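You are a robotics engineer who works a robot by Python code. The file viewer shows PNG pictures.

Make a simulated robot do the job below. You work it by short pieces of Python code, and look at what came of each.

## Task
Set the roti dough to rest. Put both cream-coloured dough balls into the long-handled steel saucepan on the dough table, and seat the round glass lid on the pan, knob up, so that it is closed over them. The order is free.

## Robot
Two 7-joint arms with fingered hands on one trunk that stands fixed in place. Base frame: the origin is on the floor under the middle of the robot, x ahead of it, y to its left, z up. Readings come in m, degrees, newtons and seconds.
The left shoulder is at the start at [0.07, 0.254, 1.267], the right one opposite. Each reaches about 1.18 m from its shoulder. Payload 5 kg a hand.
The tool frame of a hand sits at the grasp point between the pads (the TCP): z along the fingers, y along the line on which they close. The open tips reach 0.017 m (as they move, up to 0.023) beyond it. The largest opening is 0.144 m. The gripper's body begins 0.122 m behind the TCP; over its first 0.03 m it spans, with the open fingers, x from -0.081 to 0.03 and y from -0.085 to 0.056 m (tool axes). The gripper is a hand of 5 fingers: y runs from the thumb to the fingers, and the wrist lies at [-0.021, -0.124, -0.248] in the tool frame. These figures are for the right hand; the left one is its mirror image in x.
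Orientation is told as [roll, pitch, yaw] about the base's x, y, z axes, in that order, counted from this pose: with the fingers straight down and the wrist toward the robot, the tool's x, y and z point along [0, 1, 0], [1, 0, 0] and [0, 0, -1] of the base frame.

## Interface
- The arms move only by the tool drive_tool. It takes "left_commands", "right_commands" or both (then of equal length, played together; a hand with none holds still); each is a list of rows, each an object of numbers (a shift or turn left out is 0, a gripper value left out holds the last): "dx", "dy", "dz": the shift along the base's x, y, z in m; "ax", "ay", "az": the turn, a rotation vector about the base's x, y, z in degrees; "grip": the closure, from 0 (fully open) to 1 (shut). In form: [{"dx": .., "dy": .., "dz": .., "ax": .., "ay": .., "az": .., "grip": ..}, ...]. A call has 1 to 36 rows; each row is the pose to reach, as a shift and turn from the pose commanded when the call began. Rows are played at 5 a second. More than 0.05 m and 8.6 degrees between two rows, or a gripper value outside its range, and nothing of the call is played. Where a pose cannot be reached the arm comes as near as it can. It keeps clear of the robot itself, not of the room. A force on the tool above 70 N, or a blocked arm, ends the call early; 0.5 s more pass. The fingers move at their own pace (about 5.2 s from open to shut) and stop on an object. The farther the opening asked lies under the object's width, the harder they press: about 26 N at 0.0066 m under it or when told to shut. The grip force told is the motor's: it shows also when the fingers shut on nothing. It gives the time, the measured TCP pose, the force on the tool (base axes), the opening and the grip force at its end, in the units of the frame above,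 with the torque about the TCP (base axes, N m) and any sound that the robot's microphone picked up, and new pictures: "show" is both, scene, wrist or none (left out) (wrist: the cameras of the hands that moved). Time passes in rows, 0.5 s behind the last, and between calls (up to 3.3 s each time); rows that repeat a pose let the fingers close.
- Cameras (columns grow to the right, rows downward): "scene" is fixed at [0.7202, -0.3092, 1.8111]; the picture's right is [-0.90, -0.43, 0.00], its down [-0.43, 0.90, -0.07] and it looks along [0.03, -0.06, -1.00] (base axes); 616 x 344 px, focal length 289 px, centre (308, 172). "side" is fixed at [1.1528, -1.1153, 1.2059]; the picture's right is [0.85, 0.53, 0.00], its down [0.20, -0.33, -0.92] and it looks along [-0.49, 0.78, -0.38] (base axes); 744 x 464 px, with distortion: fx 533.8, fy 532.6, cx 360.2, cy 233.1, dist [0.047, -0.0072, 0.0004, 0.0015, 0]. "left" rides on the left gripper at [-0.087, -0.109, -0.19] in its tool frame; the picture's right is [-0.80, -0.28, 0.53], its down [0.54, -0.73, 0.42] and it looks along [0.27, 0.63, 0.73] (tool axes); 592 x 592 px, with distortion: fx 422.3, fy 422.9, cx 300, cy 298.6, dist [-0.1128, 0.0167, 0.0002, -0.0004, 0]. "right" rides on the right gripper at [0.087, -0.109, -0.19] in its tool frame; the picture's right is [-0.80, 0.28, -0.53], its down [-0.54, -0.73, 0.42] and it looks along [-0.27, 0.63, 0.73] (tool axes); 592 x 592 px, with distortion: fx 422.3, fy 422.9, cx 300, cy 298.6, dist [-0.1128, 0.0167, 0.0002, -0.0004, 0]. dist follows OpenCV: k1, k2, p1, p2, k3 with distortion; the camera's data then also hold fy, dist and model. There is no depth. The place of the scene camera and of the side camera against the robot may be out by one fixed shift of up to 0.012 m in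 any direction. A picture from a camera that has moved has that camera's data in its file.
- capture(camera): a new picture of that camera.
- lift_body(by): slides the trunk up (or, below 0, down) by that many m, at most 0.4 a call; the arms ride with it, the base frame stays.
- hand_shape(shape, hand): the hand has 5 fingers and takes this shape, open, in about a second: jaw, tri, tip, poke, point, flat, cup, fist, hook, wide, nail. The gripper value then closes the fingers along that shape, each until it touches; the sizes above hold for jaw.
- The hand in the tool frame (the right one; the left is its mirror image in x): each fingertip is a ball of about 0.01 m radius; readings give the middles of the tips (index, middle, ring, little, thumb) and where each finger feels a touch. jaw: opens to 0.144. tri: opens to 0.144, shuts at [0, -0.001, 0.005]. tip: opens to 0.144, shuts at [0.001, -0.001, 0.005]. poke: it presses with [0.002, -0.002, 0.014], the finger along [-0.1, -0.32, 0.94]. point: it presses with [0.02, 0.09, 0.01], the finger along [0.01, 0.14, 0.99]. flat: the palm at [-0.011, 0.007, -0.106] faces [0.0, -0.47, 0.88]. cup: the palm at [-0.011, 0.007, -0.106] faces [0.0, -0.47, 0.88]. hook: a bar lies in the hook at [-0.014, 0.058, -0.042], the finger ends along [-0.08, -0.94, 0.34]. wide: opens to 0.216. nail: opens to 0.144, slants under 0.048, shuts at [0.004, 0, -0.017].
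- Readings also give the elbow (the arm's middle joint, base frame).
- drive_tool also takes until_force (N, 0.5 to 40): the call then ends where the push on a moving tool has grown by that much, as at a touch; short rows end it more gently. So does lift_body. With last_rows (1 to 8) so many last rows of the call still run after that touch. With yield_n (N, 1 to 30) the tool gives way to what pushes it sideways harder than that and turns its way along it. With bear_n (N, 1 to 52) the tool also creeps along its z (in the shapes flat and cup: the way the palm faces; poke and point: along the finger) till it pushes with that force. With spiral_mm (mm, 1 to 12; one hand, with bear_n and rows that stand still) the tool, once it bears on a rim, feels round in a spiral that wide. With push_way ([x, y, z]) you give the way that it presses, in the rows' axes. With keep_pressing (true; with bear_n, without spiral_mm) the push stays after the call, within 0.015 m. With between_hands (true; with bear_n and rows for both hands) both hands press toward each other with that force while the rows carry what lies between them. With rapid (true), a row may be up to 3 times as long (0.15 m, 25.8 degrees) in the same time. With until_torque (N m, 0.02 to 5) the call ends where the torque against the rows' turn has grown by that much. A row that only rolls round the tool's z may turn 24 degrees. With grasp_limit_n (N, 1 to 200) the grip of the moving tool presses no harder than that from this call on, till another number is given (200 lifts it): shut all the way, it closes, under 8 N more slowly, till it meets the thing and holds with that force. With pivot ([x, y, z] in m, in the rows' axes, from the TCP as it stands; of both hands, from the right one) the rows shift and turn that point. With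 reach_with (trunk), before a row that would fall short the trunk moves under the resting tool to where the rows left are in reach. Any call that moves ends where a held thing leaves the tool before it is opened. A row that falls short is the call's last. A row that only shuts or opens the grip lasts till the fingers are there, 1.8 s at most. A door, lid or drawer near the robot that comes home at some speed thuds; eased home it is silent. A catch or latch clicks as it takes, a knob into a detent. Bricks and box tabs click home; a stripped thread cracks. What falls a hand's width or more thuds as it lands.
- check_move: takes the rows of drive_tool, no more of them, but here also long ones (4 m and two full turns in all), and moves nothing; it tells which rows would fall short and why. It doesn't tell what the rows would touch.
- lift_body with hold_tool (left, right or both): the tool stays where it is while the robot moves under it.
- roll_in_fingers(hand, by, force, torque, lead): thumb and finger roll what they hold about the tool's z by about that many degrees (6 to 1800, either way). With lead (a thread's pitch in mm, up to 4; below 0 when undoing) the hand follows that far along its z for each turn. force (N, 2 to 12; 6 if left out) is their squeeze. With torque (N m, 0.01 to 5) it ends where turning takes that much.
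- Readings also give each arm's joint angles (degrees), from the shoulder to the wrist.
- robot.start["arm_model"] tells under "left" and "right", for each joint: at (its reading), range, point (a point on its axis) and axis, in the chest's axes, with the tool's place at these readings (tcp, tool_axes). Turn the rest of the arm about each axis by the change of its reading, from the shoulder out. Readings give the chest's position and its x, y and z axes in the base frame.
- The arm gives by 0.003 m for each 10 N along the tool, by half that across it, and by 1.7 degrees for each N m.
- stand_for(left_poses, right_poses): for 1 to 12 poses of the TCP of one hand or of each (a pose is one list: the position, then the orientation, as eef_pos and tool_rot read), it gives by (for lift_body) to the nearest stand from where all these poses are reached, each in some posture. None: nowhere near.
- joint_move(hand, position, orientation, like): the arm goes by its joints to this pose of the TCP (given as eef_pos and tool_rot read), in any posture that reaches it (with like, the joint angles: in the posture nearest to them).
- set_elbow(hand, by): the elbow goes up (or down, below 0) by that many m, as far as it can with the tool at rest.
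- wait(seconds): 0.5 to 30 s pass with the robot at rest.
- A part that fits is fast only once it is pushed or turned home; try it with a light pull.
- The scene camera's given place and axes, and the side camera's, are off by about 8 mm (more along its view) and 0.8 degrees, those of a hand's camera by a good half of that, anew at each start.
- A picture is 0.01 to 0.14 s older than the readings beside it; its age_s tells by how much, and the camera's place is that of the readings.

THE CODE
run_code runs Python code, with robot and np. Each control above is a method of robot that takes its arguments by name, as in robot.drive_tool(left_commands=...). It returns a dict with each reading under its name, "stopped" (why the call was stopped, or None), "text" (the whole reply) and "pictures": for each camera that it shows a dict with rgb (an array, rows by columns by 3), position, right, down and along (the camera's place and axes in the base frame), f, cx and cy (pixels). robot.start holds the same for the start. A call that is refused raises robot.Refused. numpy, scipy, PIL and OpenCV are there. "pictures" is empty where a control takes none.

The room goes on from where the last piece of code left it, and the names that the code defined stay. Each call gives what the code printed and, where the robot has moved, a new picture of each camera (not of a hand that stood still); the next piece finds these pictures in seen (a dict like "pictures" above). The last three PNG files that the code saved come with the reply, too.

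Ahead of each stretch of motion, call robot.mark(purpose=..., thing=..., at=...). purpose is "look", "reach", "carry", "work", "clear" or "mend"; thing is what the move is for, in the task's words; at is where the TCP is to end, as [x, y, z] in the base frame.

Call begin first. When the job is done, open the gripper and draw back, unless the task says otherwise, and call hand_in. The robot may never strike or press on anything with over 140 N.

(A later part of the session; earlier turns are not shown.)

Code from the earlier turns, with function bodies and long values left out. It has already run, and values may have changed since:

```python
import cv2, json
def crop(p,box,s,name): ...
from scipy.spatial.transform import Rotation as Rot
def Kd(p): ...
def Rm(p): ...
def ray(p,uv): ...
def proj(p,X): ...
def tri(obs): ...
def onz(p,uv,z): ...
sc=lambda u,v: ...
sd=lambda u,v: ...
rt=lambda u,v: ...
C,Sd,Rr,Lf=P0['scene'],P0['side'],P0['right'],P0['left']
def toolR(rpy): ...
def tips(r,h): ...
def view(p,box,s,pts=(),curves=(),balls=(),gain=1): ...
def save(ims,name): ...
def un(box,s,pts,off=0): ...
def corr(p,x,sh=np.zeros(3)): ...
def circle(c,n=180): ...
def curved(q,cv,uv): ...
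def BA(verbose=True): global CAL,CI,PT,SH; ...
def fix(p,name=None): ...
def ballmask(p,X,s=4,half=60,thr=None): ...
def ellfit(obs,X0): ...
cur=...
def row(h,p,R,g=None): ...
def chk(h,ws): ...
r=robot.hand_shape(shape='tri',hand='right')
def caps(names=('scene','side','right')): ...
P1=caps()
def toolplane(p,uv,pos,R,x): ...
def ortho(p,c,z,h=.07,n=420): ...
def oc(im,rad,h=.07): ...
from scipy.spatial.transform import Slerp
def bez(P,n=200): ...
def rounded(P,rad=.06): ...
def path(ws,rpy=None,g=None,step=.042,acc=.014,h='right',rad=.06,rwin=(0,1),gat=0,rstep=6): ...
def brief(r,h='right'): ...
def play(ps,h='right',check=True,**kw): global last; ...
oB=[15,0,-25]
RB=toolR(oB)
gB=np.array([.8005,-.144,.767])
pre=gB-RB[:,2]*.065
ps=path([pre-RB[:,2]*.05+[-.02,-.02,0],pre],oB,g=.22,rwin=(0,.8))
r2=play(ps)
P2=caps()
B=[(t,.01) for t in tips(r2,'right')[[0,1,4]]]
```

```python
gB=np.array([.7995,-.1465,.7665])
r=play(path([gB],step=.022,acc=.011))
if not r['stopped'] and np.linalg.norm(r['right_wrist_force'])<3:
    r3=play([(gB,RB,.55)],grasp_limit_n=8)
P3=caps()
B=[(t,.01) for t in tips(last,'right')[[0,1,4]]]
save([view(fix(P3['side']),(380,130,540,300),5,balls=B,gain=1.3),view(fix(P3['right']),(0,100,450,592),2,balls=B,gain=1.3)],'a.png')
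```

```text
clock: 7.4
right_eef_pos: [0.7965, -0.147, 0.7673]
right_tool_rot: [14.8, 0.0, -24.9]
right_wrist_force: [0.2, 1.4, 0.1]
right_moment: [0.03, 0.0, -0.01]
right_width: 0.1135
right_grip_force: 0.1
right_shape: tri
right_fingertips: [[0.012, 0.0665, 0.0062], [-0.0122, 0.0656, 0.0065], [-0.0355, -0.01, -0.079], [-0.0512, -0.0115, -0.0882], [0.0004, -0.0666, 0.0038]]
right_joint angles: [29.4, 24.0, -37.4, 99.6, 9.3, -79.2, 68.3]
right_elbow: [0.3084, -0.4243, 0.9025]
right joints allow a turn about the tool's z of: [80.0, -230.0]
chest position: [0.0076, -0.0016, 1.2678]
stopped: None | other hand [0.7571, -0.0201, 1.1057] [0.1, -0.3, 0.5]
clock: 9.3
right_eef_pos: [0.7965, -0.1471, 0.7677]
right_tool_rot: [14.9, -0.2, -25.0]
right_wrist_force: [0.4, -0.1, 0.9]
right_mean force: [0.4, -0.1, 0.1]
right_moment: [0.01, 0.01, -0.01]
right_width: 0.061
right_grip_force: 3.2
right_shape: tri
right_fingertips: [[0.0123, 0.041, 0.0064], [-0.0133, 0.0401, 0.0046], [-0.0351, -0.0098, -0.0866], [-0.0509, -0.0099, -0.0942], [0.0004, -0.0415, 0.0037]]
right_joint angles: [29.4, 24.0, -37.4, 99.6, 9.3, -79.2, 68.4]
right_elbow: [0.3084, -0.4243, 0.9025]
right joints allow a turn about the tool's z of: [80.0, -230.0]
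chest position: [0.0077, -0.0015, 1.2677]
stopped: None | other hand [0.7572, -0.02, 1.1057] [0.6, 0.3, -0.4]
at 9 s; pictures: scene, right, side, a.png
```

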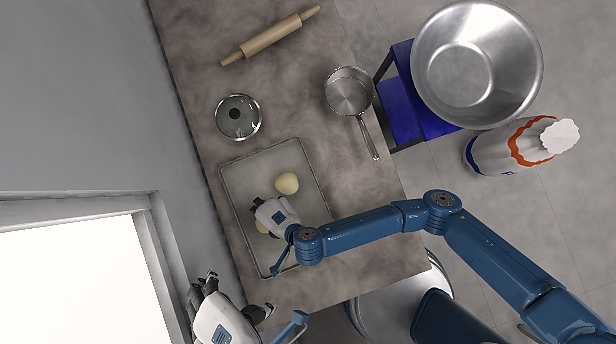

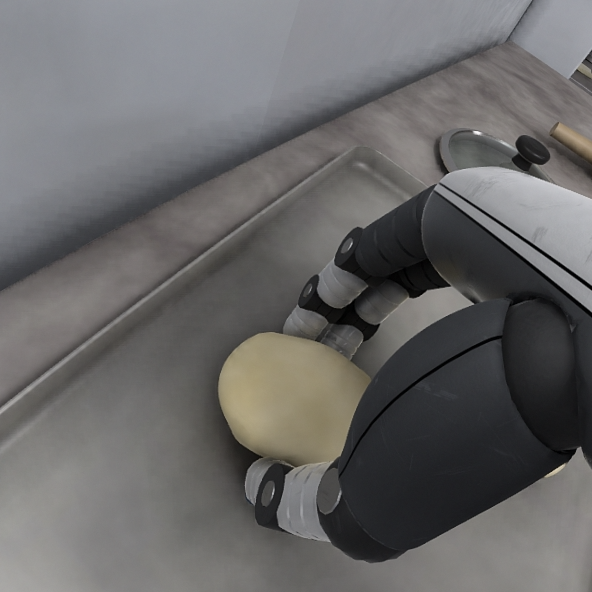

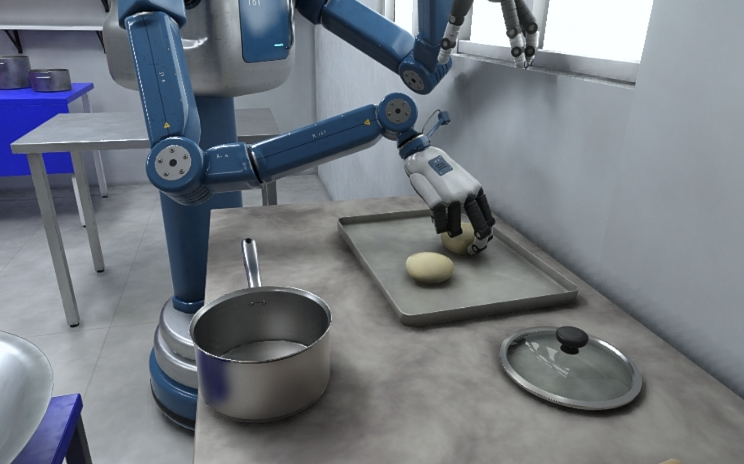

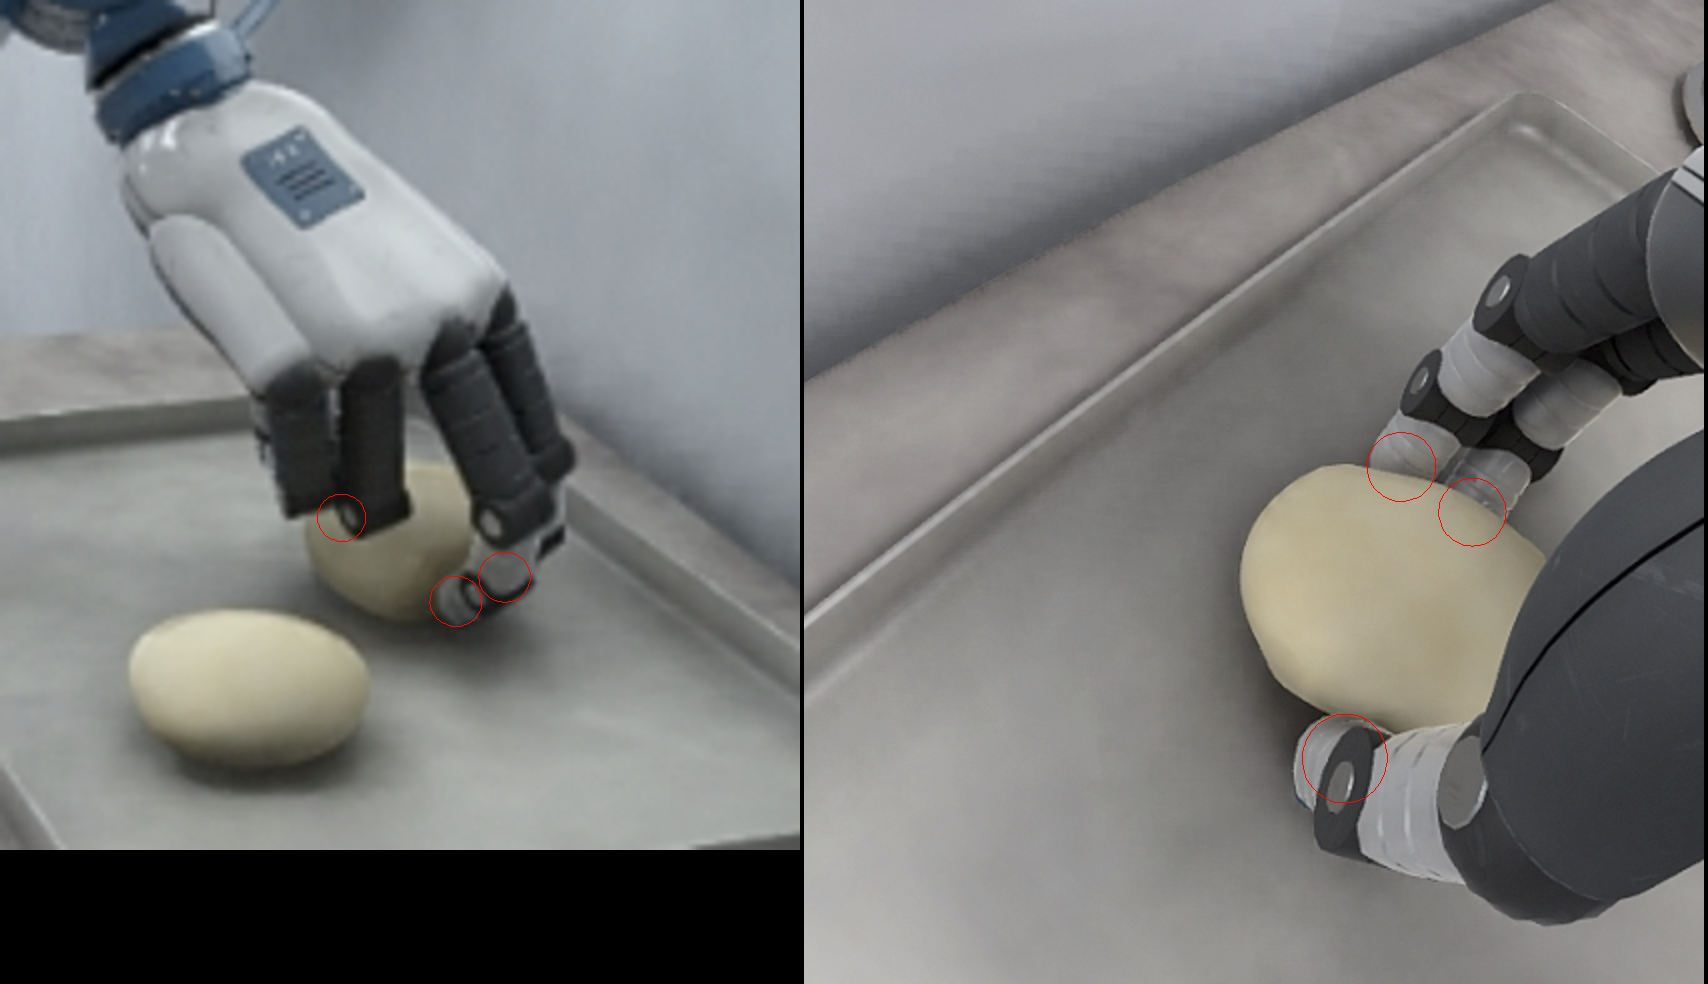

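```python
robot.mark(purpose='carry',thing='dough ball',at=[0.745,-0.65,0.772])
r4=play(path([gB+[0,-.003,.045]],step=.015,acc=.006))
P4=caps()
B=[(t,.01) for t in tips(last,'right')[[0,1,4]]]
save([view(fix(P4['side']),(380,130,540,300),5,balls=B,gain=1.3),view(fix(P4['right']),(0,100,450,592),2,balls=B,gain=1.3)],'a.png')
```

```text
clock: 10.8
right_eef_pos: [0.7978, -0.1504, 0.8139]
right_tool_rot: [14.9, -0.2, -25.0]
right_wrist_force: [-0.7, 0.3, -1.2]
right_moment: [-0.02, -0.01, 0.01]
right_width: 0.06
right_grip_force: 0.7
right_shape: tri
right_fingertips: [[0.0123, 0.0395, 0.0057], [-0.013, 0.0389, 0.0059], [-0.0347, -0.0094, -0.0807], [-0.0507, -0.0122, -0.0898], [-0.0006, -0.044, 0.0053]]
right_joint angles: [31.4, 24.2, -35.9, 102.7, 11.1, -83.9, 67.2]
right_elbow: [0.3212, -0.428, 0.9095]
right joints allow a turn about the tool's z of: [50.0, -230.0]
chest position: [0.0079, -0.0016, 1.2677]
stopped: None | other hand [0.7573, -0.02, 1.1056] [0.0, -0.4, -1.0]
at 11 s; pictures: scene, right, side, a.png
```

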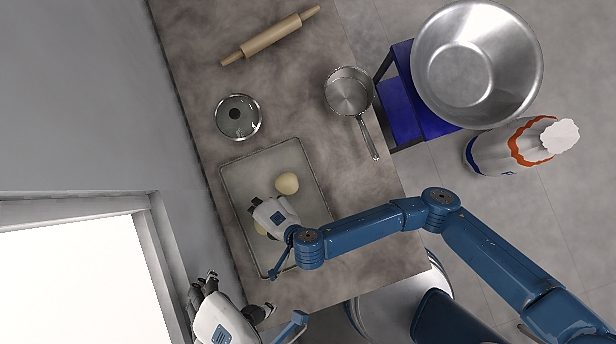

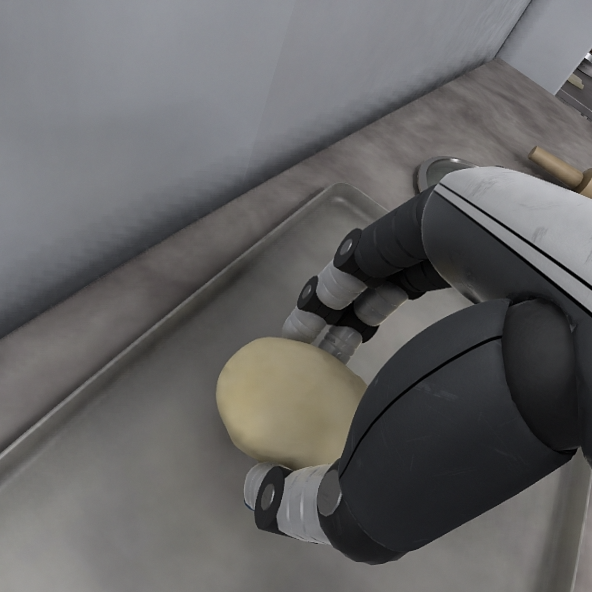

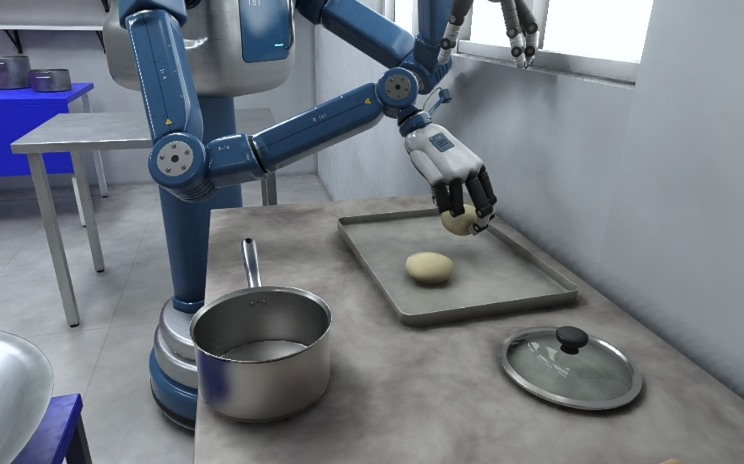

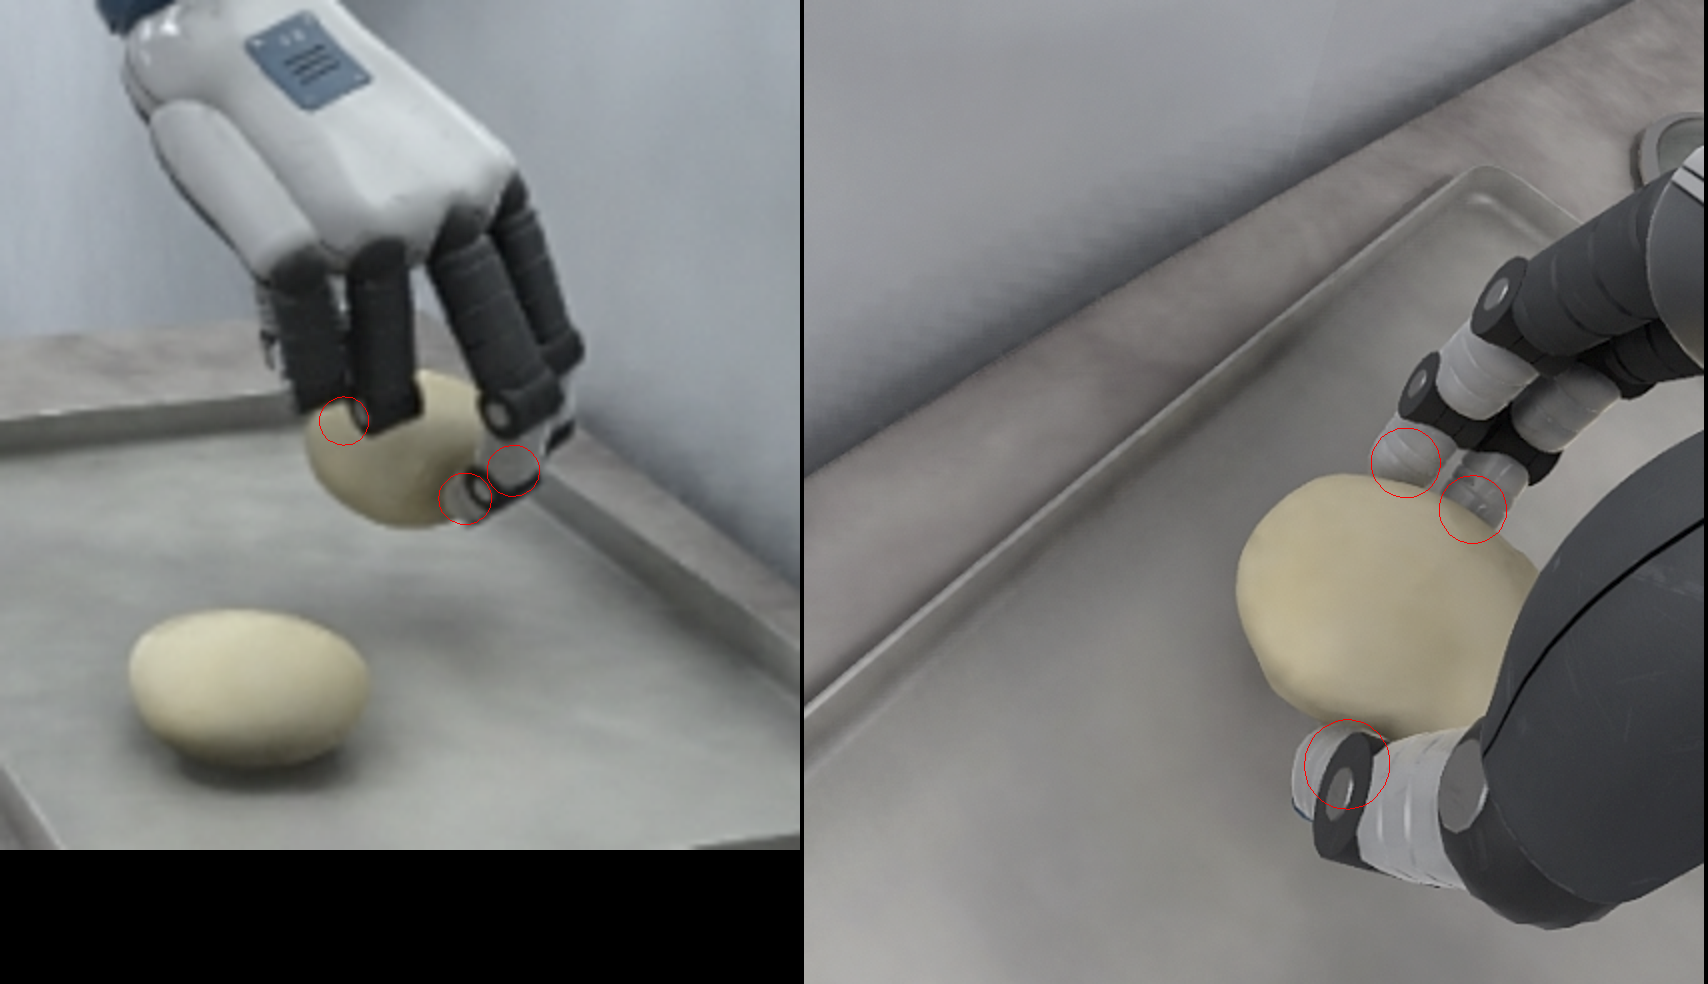

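```python
def pose(r): return np.array(r['right_eef_pos']),toolR(r['right_tool_rot'])
J={}
for n,p,uv,x,dx in(('mPIP',P4['side'],un((380,130),5,[(496,411)]),-.024,.01),('mDIP',P4['side'],un((380,130),5,[(478,487)]),-.023,.01),('rPIP',P4['side'],un((380,130),5,[(358,412)]),-.049,.01),
   ('iPIP',P4['right'],un((0,100),2,[(1497,293)],804),.023,-.01),('iDIP',P4['right'],un((0,100),2,[(1420,384)],804),.022,-.01),('tIP',P4['right'],un((0,100),2,[(1342,795)],804),.011,-.011)):
    J[n]=toolplane(fix(p),uv[0],*pose(r4),x)+[dx,0,0];print(n,J[n].round(4))
J['tMCP']=toolplane(fix(P4['right']),(330,493),*pose(r4),.014)-[.012,0,0];print(J['tMCP'])
ft=np.array(r4['right_fingertips'])
def handpts(op=0.):
    y=np.array([0,op,0]);out=[]
    ch={'i':[(ft[0]+y,.01),(J['iDIP']+y*.7,.012),(J['iPIP']+y*.3,.013),(np.array([.012,.04,-.105]),.014)],
        'm':[(ft[1]+y,.01),(J['mDIP']+y*.8,.012),(J['mPIP']+y*.4,.013),(np.array([-.015,.043,-.105]),.014)],
        'r':[(J['rPIP'],.014),(np.array([-.042,.037,-.1]),.014)],
        'l':[(np.array([-.06,.02,-.047]),.014),(np.array([-.067,.028,-.1]),.014)],
        't':[(ft[4]-y,.011),(J['tIP']-y*.8,.014),(J['tMCP']-y*.4,.017)]}
    return {k:[(a[0]+(b[0]-a[0])*t,a[1]+(b[1]-a[1])*t) for a,b in zip(c,c[1:]) for t in np.linspace(0,1,8)] for k,c in ch.items()}
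PC=CI['rim'][:2].copy()
def clear(p,R,op=0.):
    o={}
    for k,L in handpts(op).items():
        m=1
        for q,rad in L:
            w=p+R@q;rr=np.linalg.norm(w[:2]-PC)
            d=(.083-rr) if w[2]<.833 else np.hypot(max(0,abs(rr-.086)-.003),w[2]-.833)
            m=min(m,d-rad)
        o[k]=round(m*1000)
    return o
for ro,z,offs in((15,.773,(.03,.035,.04)),(0,.79,(-.03,-.035)),(-15,.79,(-.03,-.035,-.04)),(-15,.78,(-.035,))):
  for pi in(0,-8):
    R=toolR([ro,pi,-25]);ex=np.array([np.sin(np.radians(25)),np.cos(np.radians(25)),0]);ey=np.array([ex[1],-ex[0],0])
    for a in offs:
        for b in(0,-.005):
            print(ro,pi,a,b,clear(np.r_[PC,z]+a*ex+b*ey,R),clear(np.r_[PC,z]+a*ex+b*ey,R,.008))
```

```text
mPIP [-0.014   0.0745 -0.0514]
mDIP [-0.013   0.0588 -0.0119]
rPIP [-0.039  0.027 -0.047]
iPIP [ 0.013   0.0686 -0.0405]
iDIP [ 0.012   0.0551 -0.0081]
tIP [-0.     -0.0583 -0.0223]
[ 0.002      -0.06150959 -0.06875547]
15 0 0.03 0 {'i': -6, 'm': -5, 'r': 24, 'l': 9, 't': 3} {'i': -8, 'm': -8, 'r': 24, 'l': 9, 't': 0}
15 0 0.03 -0.005 {'i': -1, 'm': 0, 'r': 28, 'l': 11, 't': -1} {'i': -3, 'm': -3, 'r': 28, 'l': 11, 't': -5}
15 0 0.035 0 {'i': -8, 'm': -5, 'r': 27, 'l': 13, 't': 2} {'i': -10, 'm': -8, 'r': 27, 'l': 13, 't': -2}
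15 0 0.035 -0.005 {'i': -4, 'm': 0, 'r': 31, 'l': 15, 't': -3} {'i': -6, 'm': -3, 'r': 31, 'l': 15, 't': -7}
15 0 0.04 0 {'i': -11, 'm': -6, 'r': 30, 'l': 17, 't': 0} {'i': -13, 'm': -9, 'r': 30, 'l': 17, 't': -4}
15 0 0.04 -0.005 {'i': -6, 'm': -1, 'r': 34, 'l': 19, 't': -4} {'i': -8, 'm': -4, 'r': 34, 'l': 19, 't': -9}
15 -8 0.03 0 {'i': 0, 'm': 3, 'r': 32, 'l': 13, 't': -6} {'i': -2, 'm': -1, 'r': 32, 'l': 13, 't': -9}
15 -8 0.03 -0.005 {'i': 5, 'm': 8, 'r': 35, 'l': 14, 't': -11} {'i': 2, 'm': 4, 'r': 35, 'l': 14, 't': -14}
15 -8 0.035 0 {'i': -2, 'm': 2, 'r': 36, 'l': 18, 't': -7} {'i': -4, 'm': -1, 'r': 36, 'l': 18, 't': -10}
15 -8 0.035 -0.005 {'i': 2, 'm': 7, 'r': 39, 'l': 19, 't': -12} {'i': 0, 'm': 4, 'r': 39, 'l': 19, 't': -15}
15 -8 0.04 0 {'i': -5, 'm': 1, 'r': 39, 'l': 22, 't': -8} {'i': -7, 'm': -2, 'r': 39, 'l': 22, 't': -11}
15 -8 0.04 -0.005 {'i': -1, 'm': 6, 'r': 42, 'l': 23, 't': -13} {'i': -3, 'm': 3, 'r': 42, 'l': 23, 't': -16}
0 0 -0.03 0 {'i': -1, 'm': -12, 'r': -4, 'l': -9, 't': 1} {'i': -3, 'm': -16, 'r': -4, 'l': -9, 't': -3}
0 0 -0.03 -0.005 {'i': 4, 'm': -9, 'r': -3, 'l': -9, 't': -3} {'i': 2, 'm': -12, 'r': -3, 'l': -9, 't': -8}
0 0 -0.035 0 {'i': -2, 'm': -15, 'r': -8, 'l': -5, 't': -1} {'i': -4, 'm': -18, 'r': -8, 'l': -5, 't': -5}
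0 0 -0.035 -0.005 {'i': 3, 'm': -11, 'r': -7, 'l': -6, 't': -5} {'i': 0, 'm': -14, 'r': -7, 'l': -6, 't': -10}
0 -8 -0.03 0 {'i': 7, 'm': -6, 'r': -1, 'l': -7, 't': -6} {'i': 4, 'm': -9, 'r': -1, 'l': -7, 't': -10}
0 -8 -0.03 -0.005 {'i': 11, 'm': -2, 'r': 0, 'l': -8, 't': -10} {'i': 9, 'm': -5, 'r': 0, 'l': -8, 't': -14}
0 -8 -0.035 0 {'i': 5, 'm': -9, 'r': -4, 'l': -5, 't': -8} {'i': 3, 'm': -11, 'r': -4, 'l': -5, 't': -11}
0 -8 -0.035 -0.005 {'i': 10, 'm': -5, 'r': -4, 'l': -5, 't': -12} {'i': 7, 'm': -8, 'r': -4, 'l': -5, 't': -16}
-15 0 -0.03 0 {'i': 1, 'm': -7, 'r': 11, 'l': 5, 't': 5} {'i': -1, 'm': -11, 'r': 11, 'l': 5, 't': 0}
-15 0 -0.03 -0.005 {'i': 6, 'm': -3, 'r': 12, 'l': 5, 't': 0} {'i': 4, 'm': -6, 'r': 12, 'l': 5, 't': -5}
-15 0 -0.035 0 {'i': 0, 'm': -9, 'r': 7, 'l': 4, 't': 4} {'i': -2, 'm': -13, 'r': 7, 'l': 4, 't': -2}
-15 0 -0.035 -0.005 {'i': 5, 'm': -5, 'r': 8, 'l': 4, 't': -1} {'i': 3, 'm': -9, 'r': 8, 'l': 4, 't': -7}
-15 0 -0.04 0 {'i': -1, 'm': -12, 'r': 3, 'l': 4, 't': 1} {'i': -3, 'm': -15, 'r': 3, 'l': 4, 't': -4}
-15 0 -0.04 -0.005 {'i': 4, 'm': -8, 'r': 5, 'l': 4, 't': -3} {'i': 2, 'm': -11, 'r': 5, 'l': 4, 't': -9}
-15 -8 -0.03 0 {'i': 7, 'm': 0, 'r': 15, 'l': 7, 't': -2} {'i': 4, 'm': -4, 'r': 15, 'l': 7, 't': -6}
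-15 -8 -0.03 -0.005 {'i': 12, 'm': 4, 'r': 16, 'l': 7, 't': -7} {'i': 9, 'm': 0, 'r': 16, 'l': 7, 't': -11}
-15 -8 -0.035 0 {'i': 6, 'm': -3, 'r': 11, 'l': 6, 't': -3} {'i': 4, 'm': -6, 'r': 11, 'l': 6, 't': -7}
-15 -8 -0.035 -0.005 {'i': 11, 'm': 2, 'r': 12, 'l': 6, 't': -8} {'i': 9, 'm': -2, 'r': 12, 'l': 6, 't': -12}
-15 -8 -0.04 0 {'i': 5, 'm': -5, 'r': 8, 'l': 6, 't': -5} {'i': 3, 'm': -9, 'r': 8, 'l': 6, 't': -9}
-15 -8 -0.04 -0.005 {'i': 10, 'm': -1, 'r': 8, 'l': 6, 't': -9} {'i': 7, 'm': -5, 'r': 8, 'l': 6, 't': -13}
-15 0 -0.035 0 {'i': 0, 'm': -12, 'r': 3, 'l': -6, 't': 3} {'i': -2, 'm': -14, 'r': 3, 'l': -6, 't': -2}
-15 0 -0.035 -0.005 {'i': 5, 'm': -8, 'r': 5, 'l': -6, 't': -2} {'i': 3, 'm': -11, 'r': 5, 'l': -6, 't': -7}
-15 -8 -0.035 0 {'i': 6, 'm': -4, 'r': 6, 'l': -4, 't': -5} {'i': 4, 'm': -7, 'r': 6, 'l': -4, 't': -8}
-15 -8 -0.035 -0.005 {'i': 11, 'm': 1, 'r': 8, 'l': -4, 't': -10} {'i': 8, 'm': -3, 'r': 8, 'l': -4, 't': -13}
at 11 s; pictures: none, as the robot has not moved
```

```python
from scipy.optimize import minimize
def clearf(p,R,op):
    L=[a for v in handpts(op).values() for a in v];Q=np.array([a[0] for a in L]);rad=np.array([a[1] for a in L])
    return clq(p,R,Q,rad)
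def clq(p,R,Q,rad):
    w=p+Q@R.T;rr=np.linalg.norm(w[:,:2]-PC,axis=1)
    d=np.where(w[:,2]<.828,.0835-rr,np.minimum(np.hypot(rr-.0835,w[:,2]-.828),np.hypot(rr-.088,w[:,2]-.833)))
    return (d-rad).min()
def Qr(op):
    L=[a for v in handpts(op).values() for a in v];return np.array([a[0] for a in L]),np.array([a[1] for a in L])
Q,rad=Qr(.008)
for ro in(15,25,35,-15,-25,-35):
  for z in((.776,.784) if ro>0 else (.795,.805)):
    s=''
    for a in(.025,.03,.035):
        a*=np.sign(ro)
        best=max((clq(np.r_[PC,z]+a*ex+b*ey,toolR([ro,pi,-25]),Q,rad),pi,b) for pi in range(-12,13,2) for b in np.arange(-.016,.012,.001))
        s+='  a=%.3f c=%.1f pi=%d b=%.3f'%(a,best[0]*1e3,best[1],best[2])
    print(ro,z,s)
ob=[(P4['right'],un((0,100),2,[(1238,580),(1262,515),(1340,475),(1420,487),(1500,528),(1535,565),(1250,640),(1280,690),(1330,720)],804)),
    (P4['side'],un((380,130),5,[(304,440),(320,480),(355,513),(410,529),(445,524),(430,371),(470,384)]))]
e=ellfit(ob,pose(r4)[0]);print(e,pose(r4)[0])
save([view(fix(P4['scene']),(235,185,315,255),10,pts=[e[0][:3]],curves=[circle([*e[0][:3],.045])])],'a.png')
```

```text
15 0.776   a=0.025 c=-3.0 pi=2 b=-0.006  a=0.030 c=-3.8 pi=0 b=-0.004  a=0.035 c=-5.6 pi=-2 b=-0.003
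15 0.784   a=0.025 c=-2.1 pi=-8 b=0.004  a=0.030 c=-3.3 pi=-8 b=0.003  a=0.035 c=-5.4 pi=-4 b=-0.001
25 0.776   a=0.025 c=-3.8 pi=-12 b=0.007  a=0.030 c=-2.9 pi=-2 b=-0.003  a=0.035 c=-3.4 pi=-4 b=-0.001
25 0.784   a=0.025 c=-2.4 pi=-10 b=0.005  a=0.030 c=-2.1 pi=-10 b=0.005  a=0.035 c=-2.6 pi=-6 b=0.001
35 0.776   a=0.025 c=-18.2 pi=-4 b=-0.016  a=0.030 c=-13.7 pi=-2 b=-0.014  a=0.035 c=-9.6 pi=-2 b=-0.010
35 0.784   a=0.025 c=-13.4 pi=-2 b=-0.014  a=0.030 c=-10.1 pi=-12 b=-0.001  a=0.035 c=-8.2 pi=-12 b=0.001
-15 0.795   a=-0.025 c=-1.8 pi=-6 b=0.000  a=-0.030 c=-3.5 pi=-4 b=-0.002  a=-0.035 c=-5.4 pi=-8 b=0.000
-15 0.805   a=-0.025 c=-0.6 pi=-6 b=0.000  a=-0.030 c=-2.5 pi=-12 b=0.003  a=-0.035 c=-4.3 pi=-12 b=0.003
-25 0.795   a=-0.025 c=-0.3 pi=-4 b=-0.001  a=-0.030 c=-1.8 pi=-8 b=0.001  a=-0.035 c=-3.4 pi=-6 b=-0.001
-25 0.805   a=-0.025 c=0.6 pi=-12 b=0.005  a=-0.030 c=-0.6 pi=-12 b=0.004  a=-0.035 c=-2.2 pi=-12 b=0.003
-35 0.795   a=-0.025 c=0.5 pi=-4 b=0.000  a=-0.030 c=-0.4 pi=-4 b=-0.001  a=-0.035 c=-1.9 pi=-4 b=-0.002
-35 0.805   a=-0.025 c=1.5 pi=-12 b=0.006  a=-0.030 c=0.5 pi=-12 b=0.005  a=-0.035 c=-0.8 pi=-12 b=0.003
(array([ 0.7953, -0.1487,  0.8094,  0.0441,  0.0343,  0.0307,  1.0292]), np.float64(0.0009691352631704804)) [ 0.7978 -0.1504  0.8139]
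at 11 s; pictures: a.png
```

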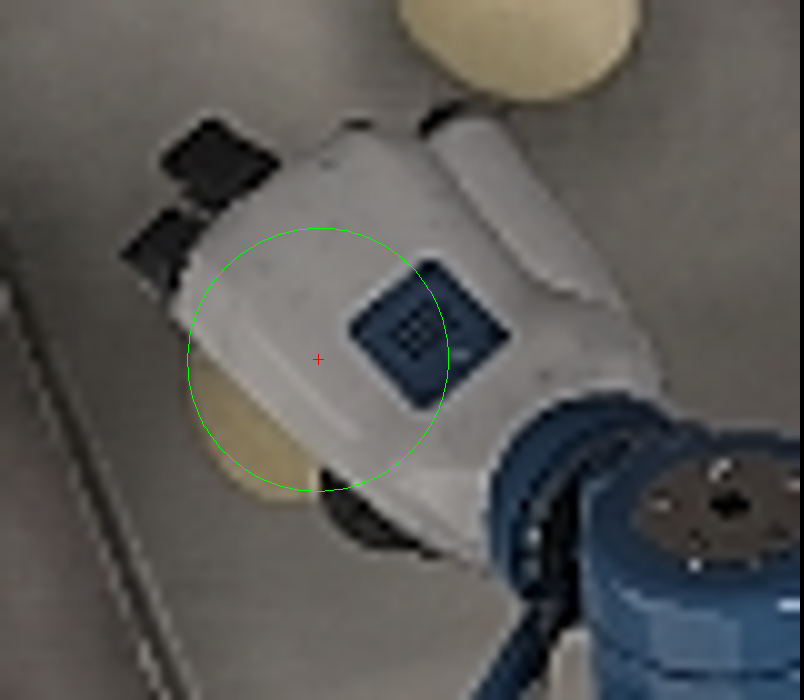

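```python
oP=[20,-4,-25];RP=toolR(oP)
p1=np.r_[PC,.780]+.030*ex-.001*ey
ab=np.r_[PC,.878]+.012*ex-.001*ey
robot.mark(purpose='carry',thing='dough ball',at=p1.tolist())
ps=path([[.795,-.20,.885],ab+[0,.03,.018],ab],oP,g=.58,step=.036,acc=.008,rad=.05);print(len(ps))
r5=play(ps)
P5=caps()
B=[(t,.01) for t in tips(last,'right')[[0,1,4]]]+[(pose(r5)[0]+pose(r5)[1]@J[k],.01) for k in J]
cv=[circle(CI[k]) for k in('rim','floor')]
save([view(fix(P5['side']),(160,170,360,400),4,balls=B,curves=cv[:1],gain=1.3),view(fix(P5['right']),(0,100,450,592),2,balls=B[:3],curves=cv,gain=1.3)],'a.png')
```

```text
20
clock: 15.2
right_eef_pos: [0.736, -0.667, 0.8784]
right_tool_rot: [20.0, -3.9, -24.9]
right_wrist_force: [1.1, 0.3, -1.7]
right_moment: [0.01, -0.02, 0.01]
right_width: 0.06
right_grip_force: 0.0
right_shape: tri
right_fingertips: [[0.0128, 0.0406, 0.0058], [-0.0129, 0.0397, 0.0055], [-0.0352, -0.0094, -0.0788], [-0.0504, -0.0125, -0.0881], [0.0003, -0.041, 0.0041]]
right_joint angles: [6.4, 61.4, 2.4, 90.7, 59.8, -53.5, 30.9]
right_elbow: [0.1277, -0.6636, 1.049]
right joints allow a turn about the tool's z of: [170.0, -120.0]
chest position: [0.0064, -0.004, 1.267]
stopped: None | other hand [0.7573, -0.0203, 1.1056] [-0.5, 0.1, -0.3]
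at 15 s; pictures: scene, right, side, a.png
```

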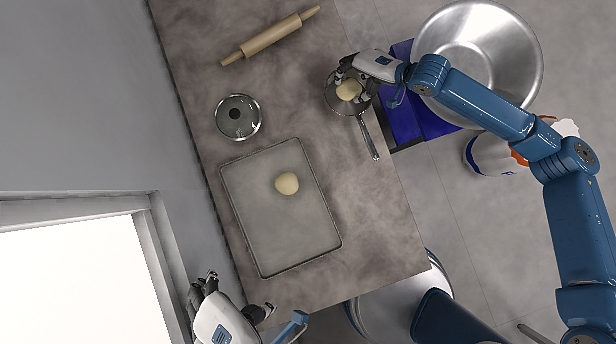

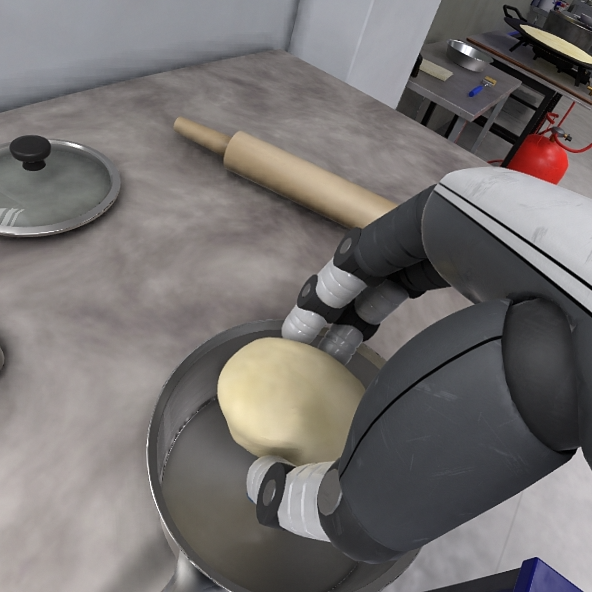

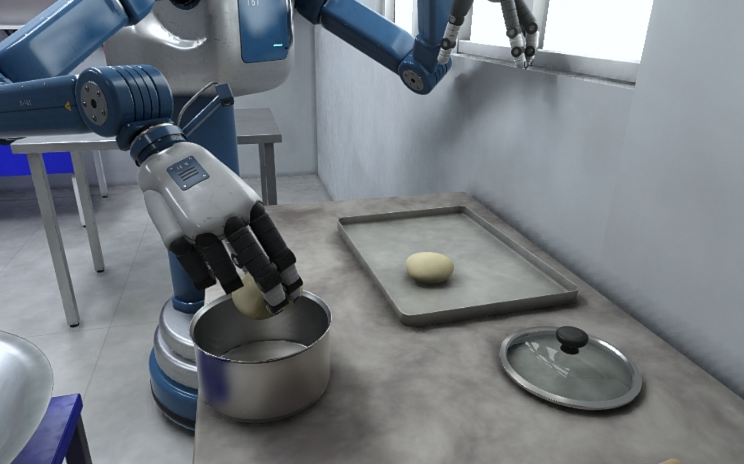

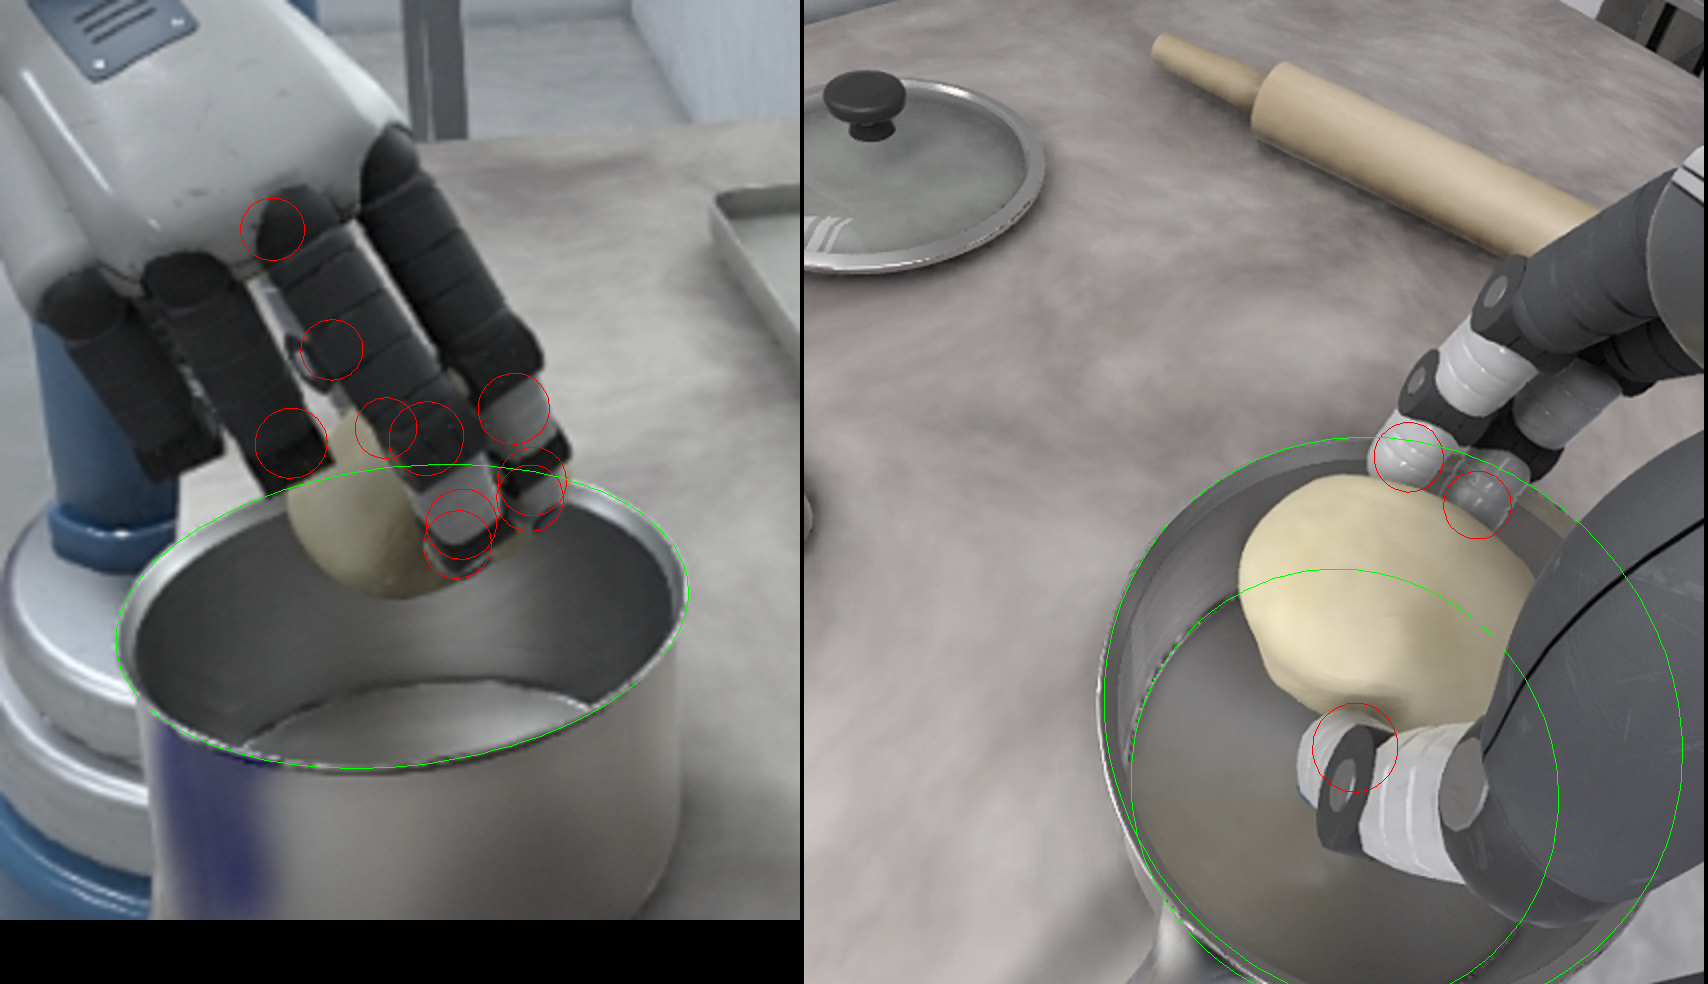

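```python
save([view(P5['right'],(130,305,430,592),5,gain=1.4)],'a.png')
save([view(P5['right'],(0,120,135,250),7,gain=1.4),view(P3['right'],(425,115,565,190),6,gain=1.4)],'b.png')
save([view(P5['side'],(215,235,315,330),9,gain=1.6),view(P5['scene'],(315,40,400,125),10,gain=1.4)],'c.png')
```

```text
at 15 s; pictures: a.png, b.png, c.png
```

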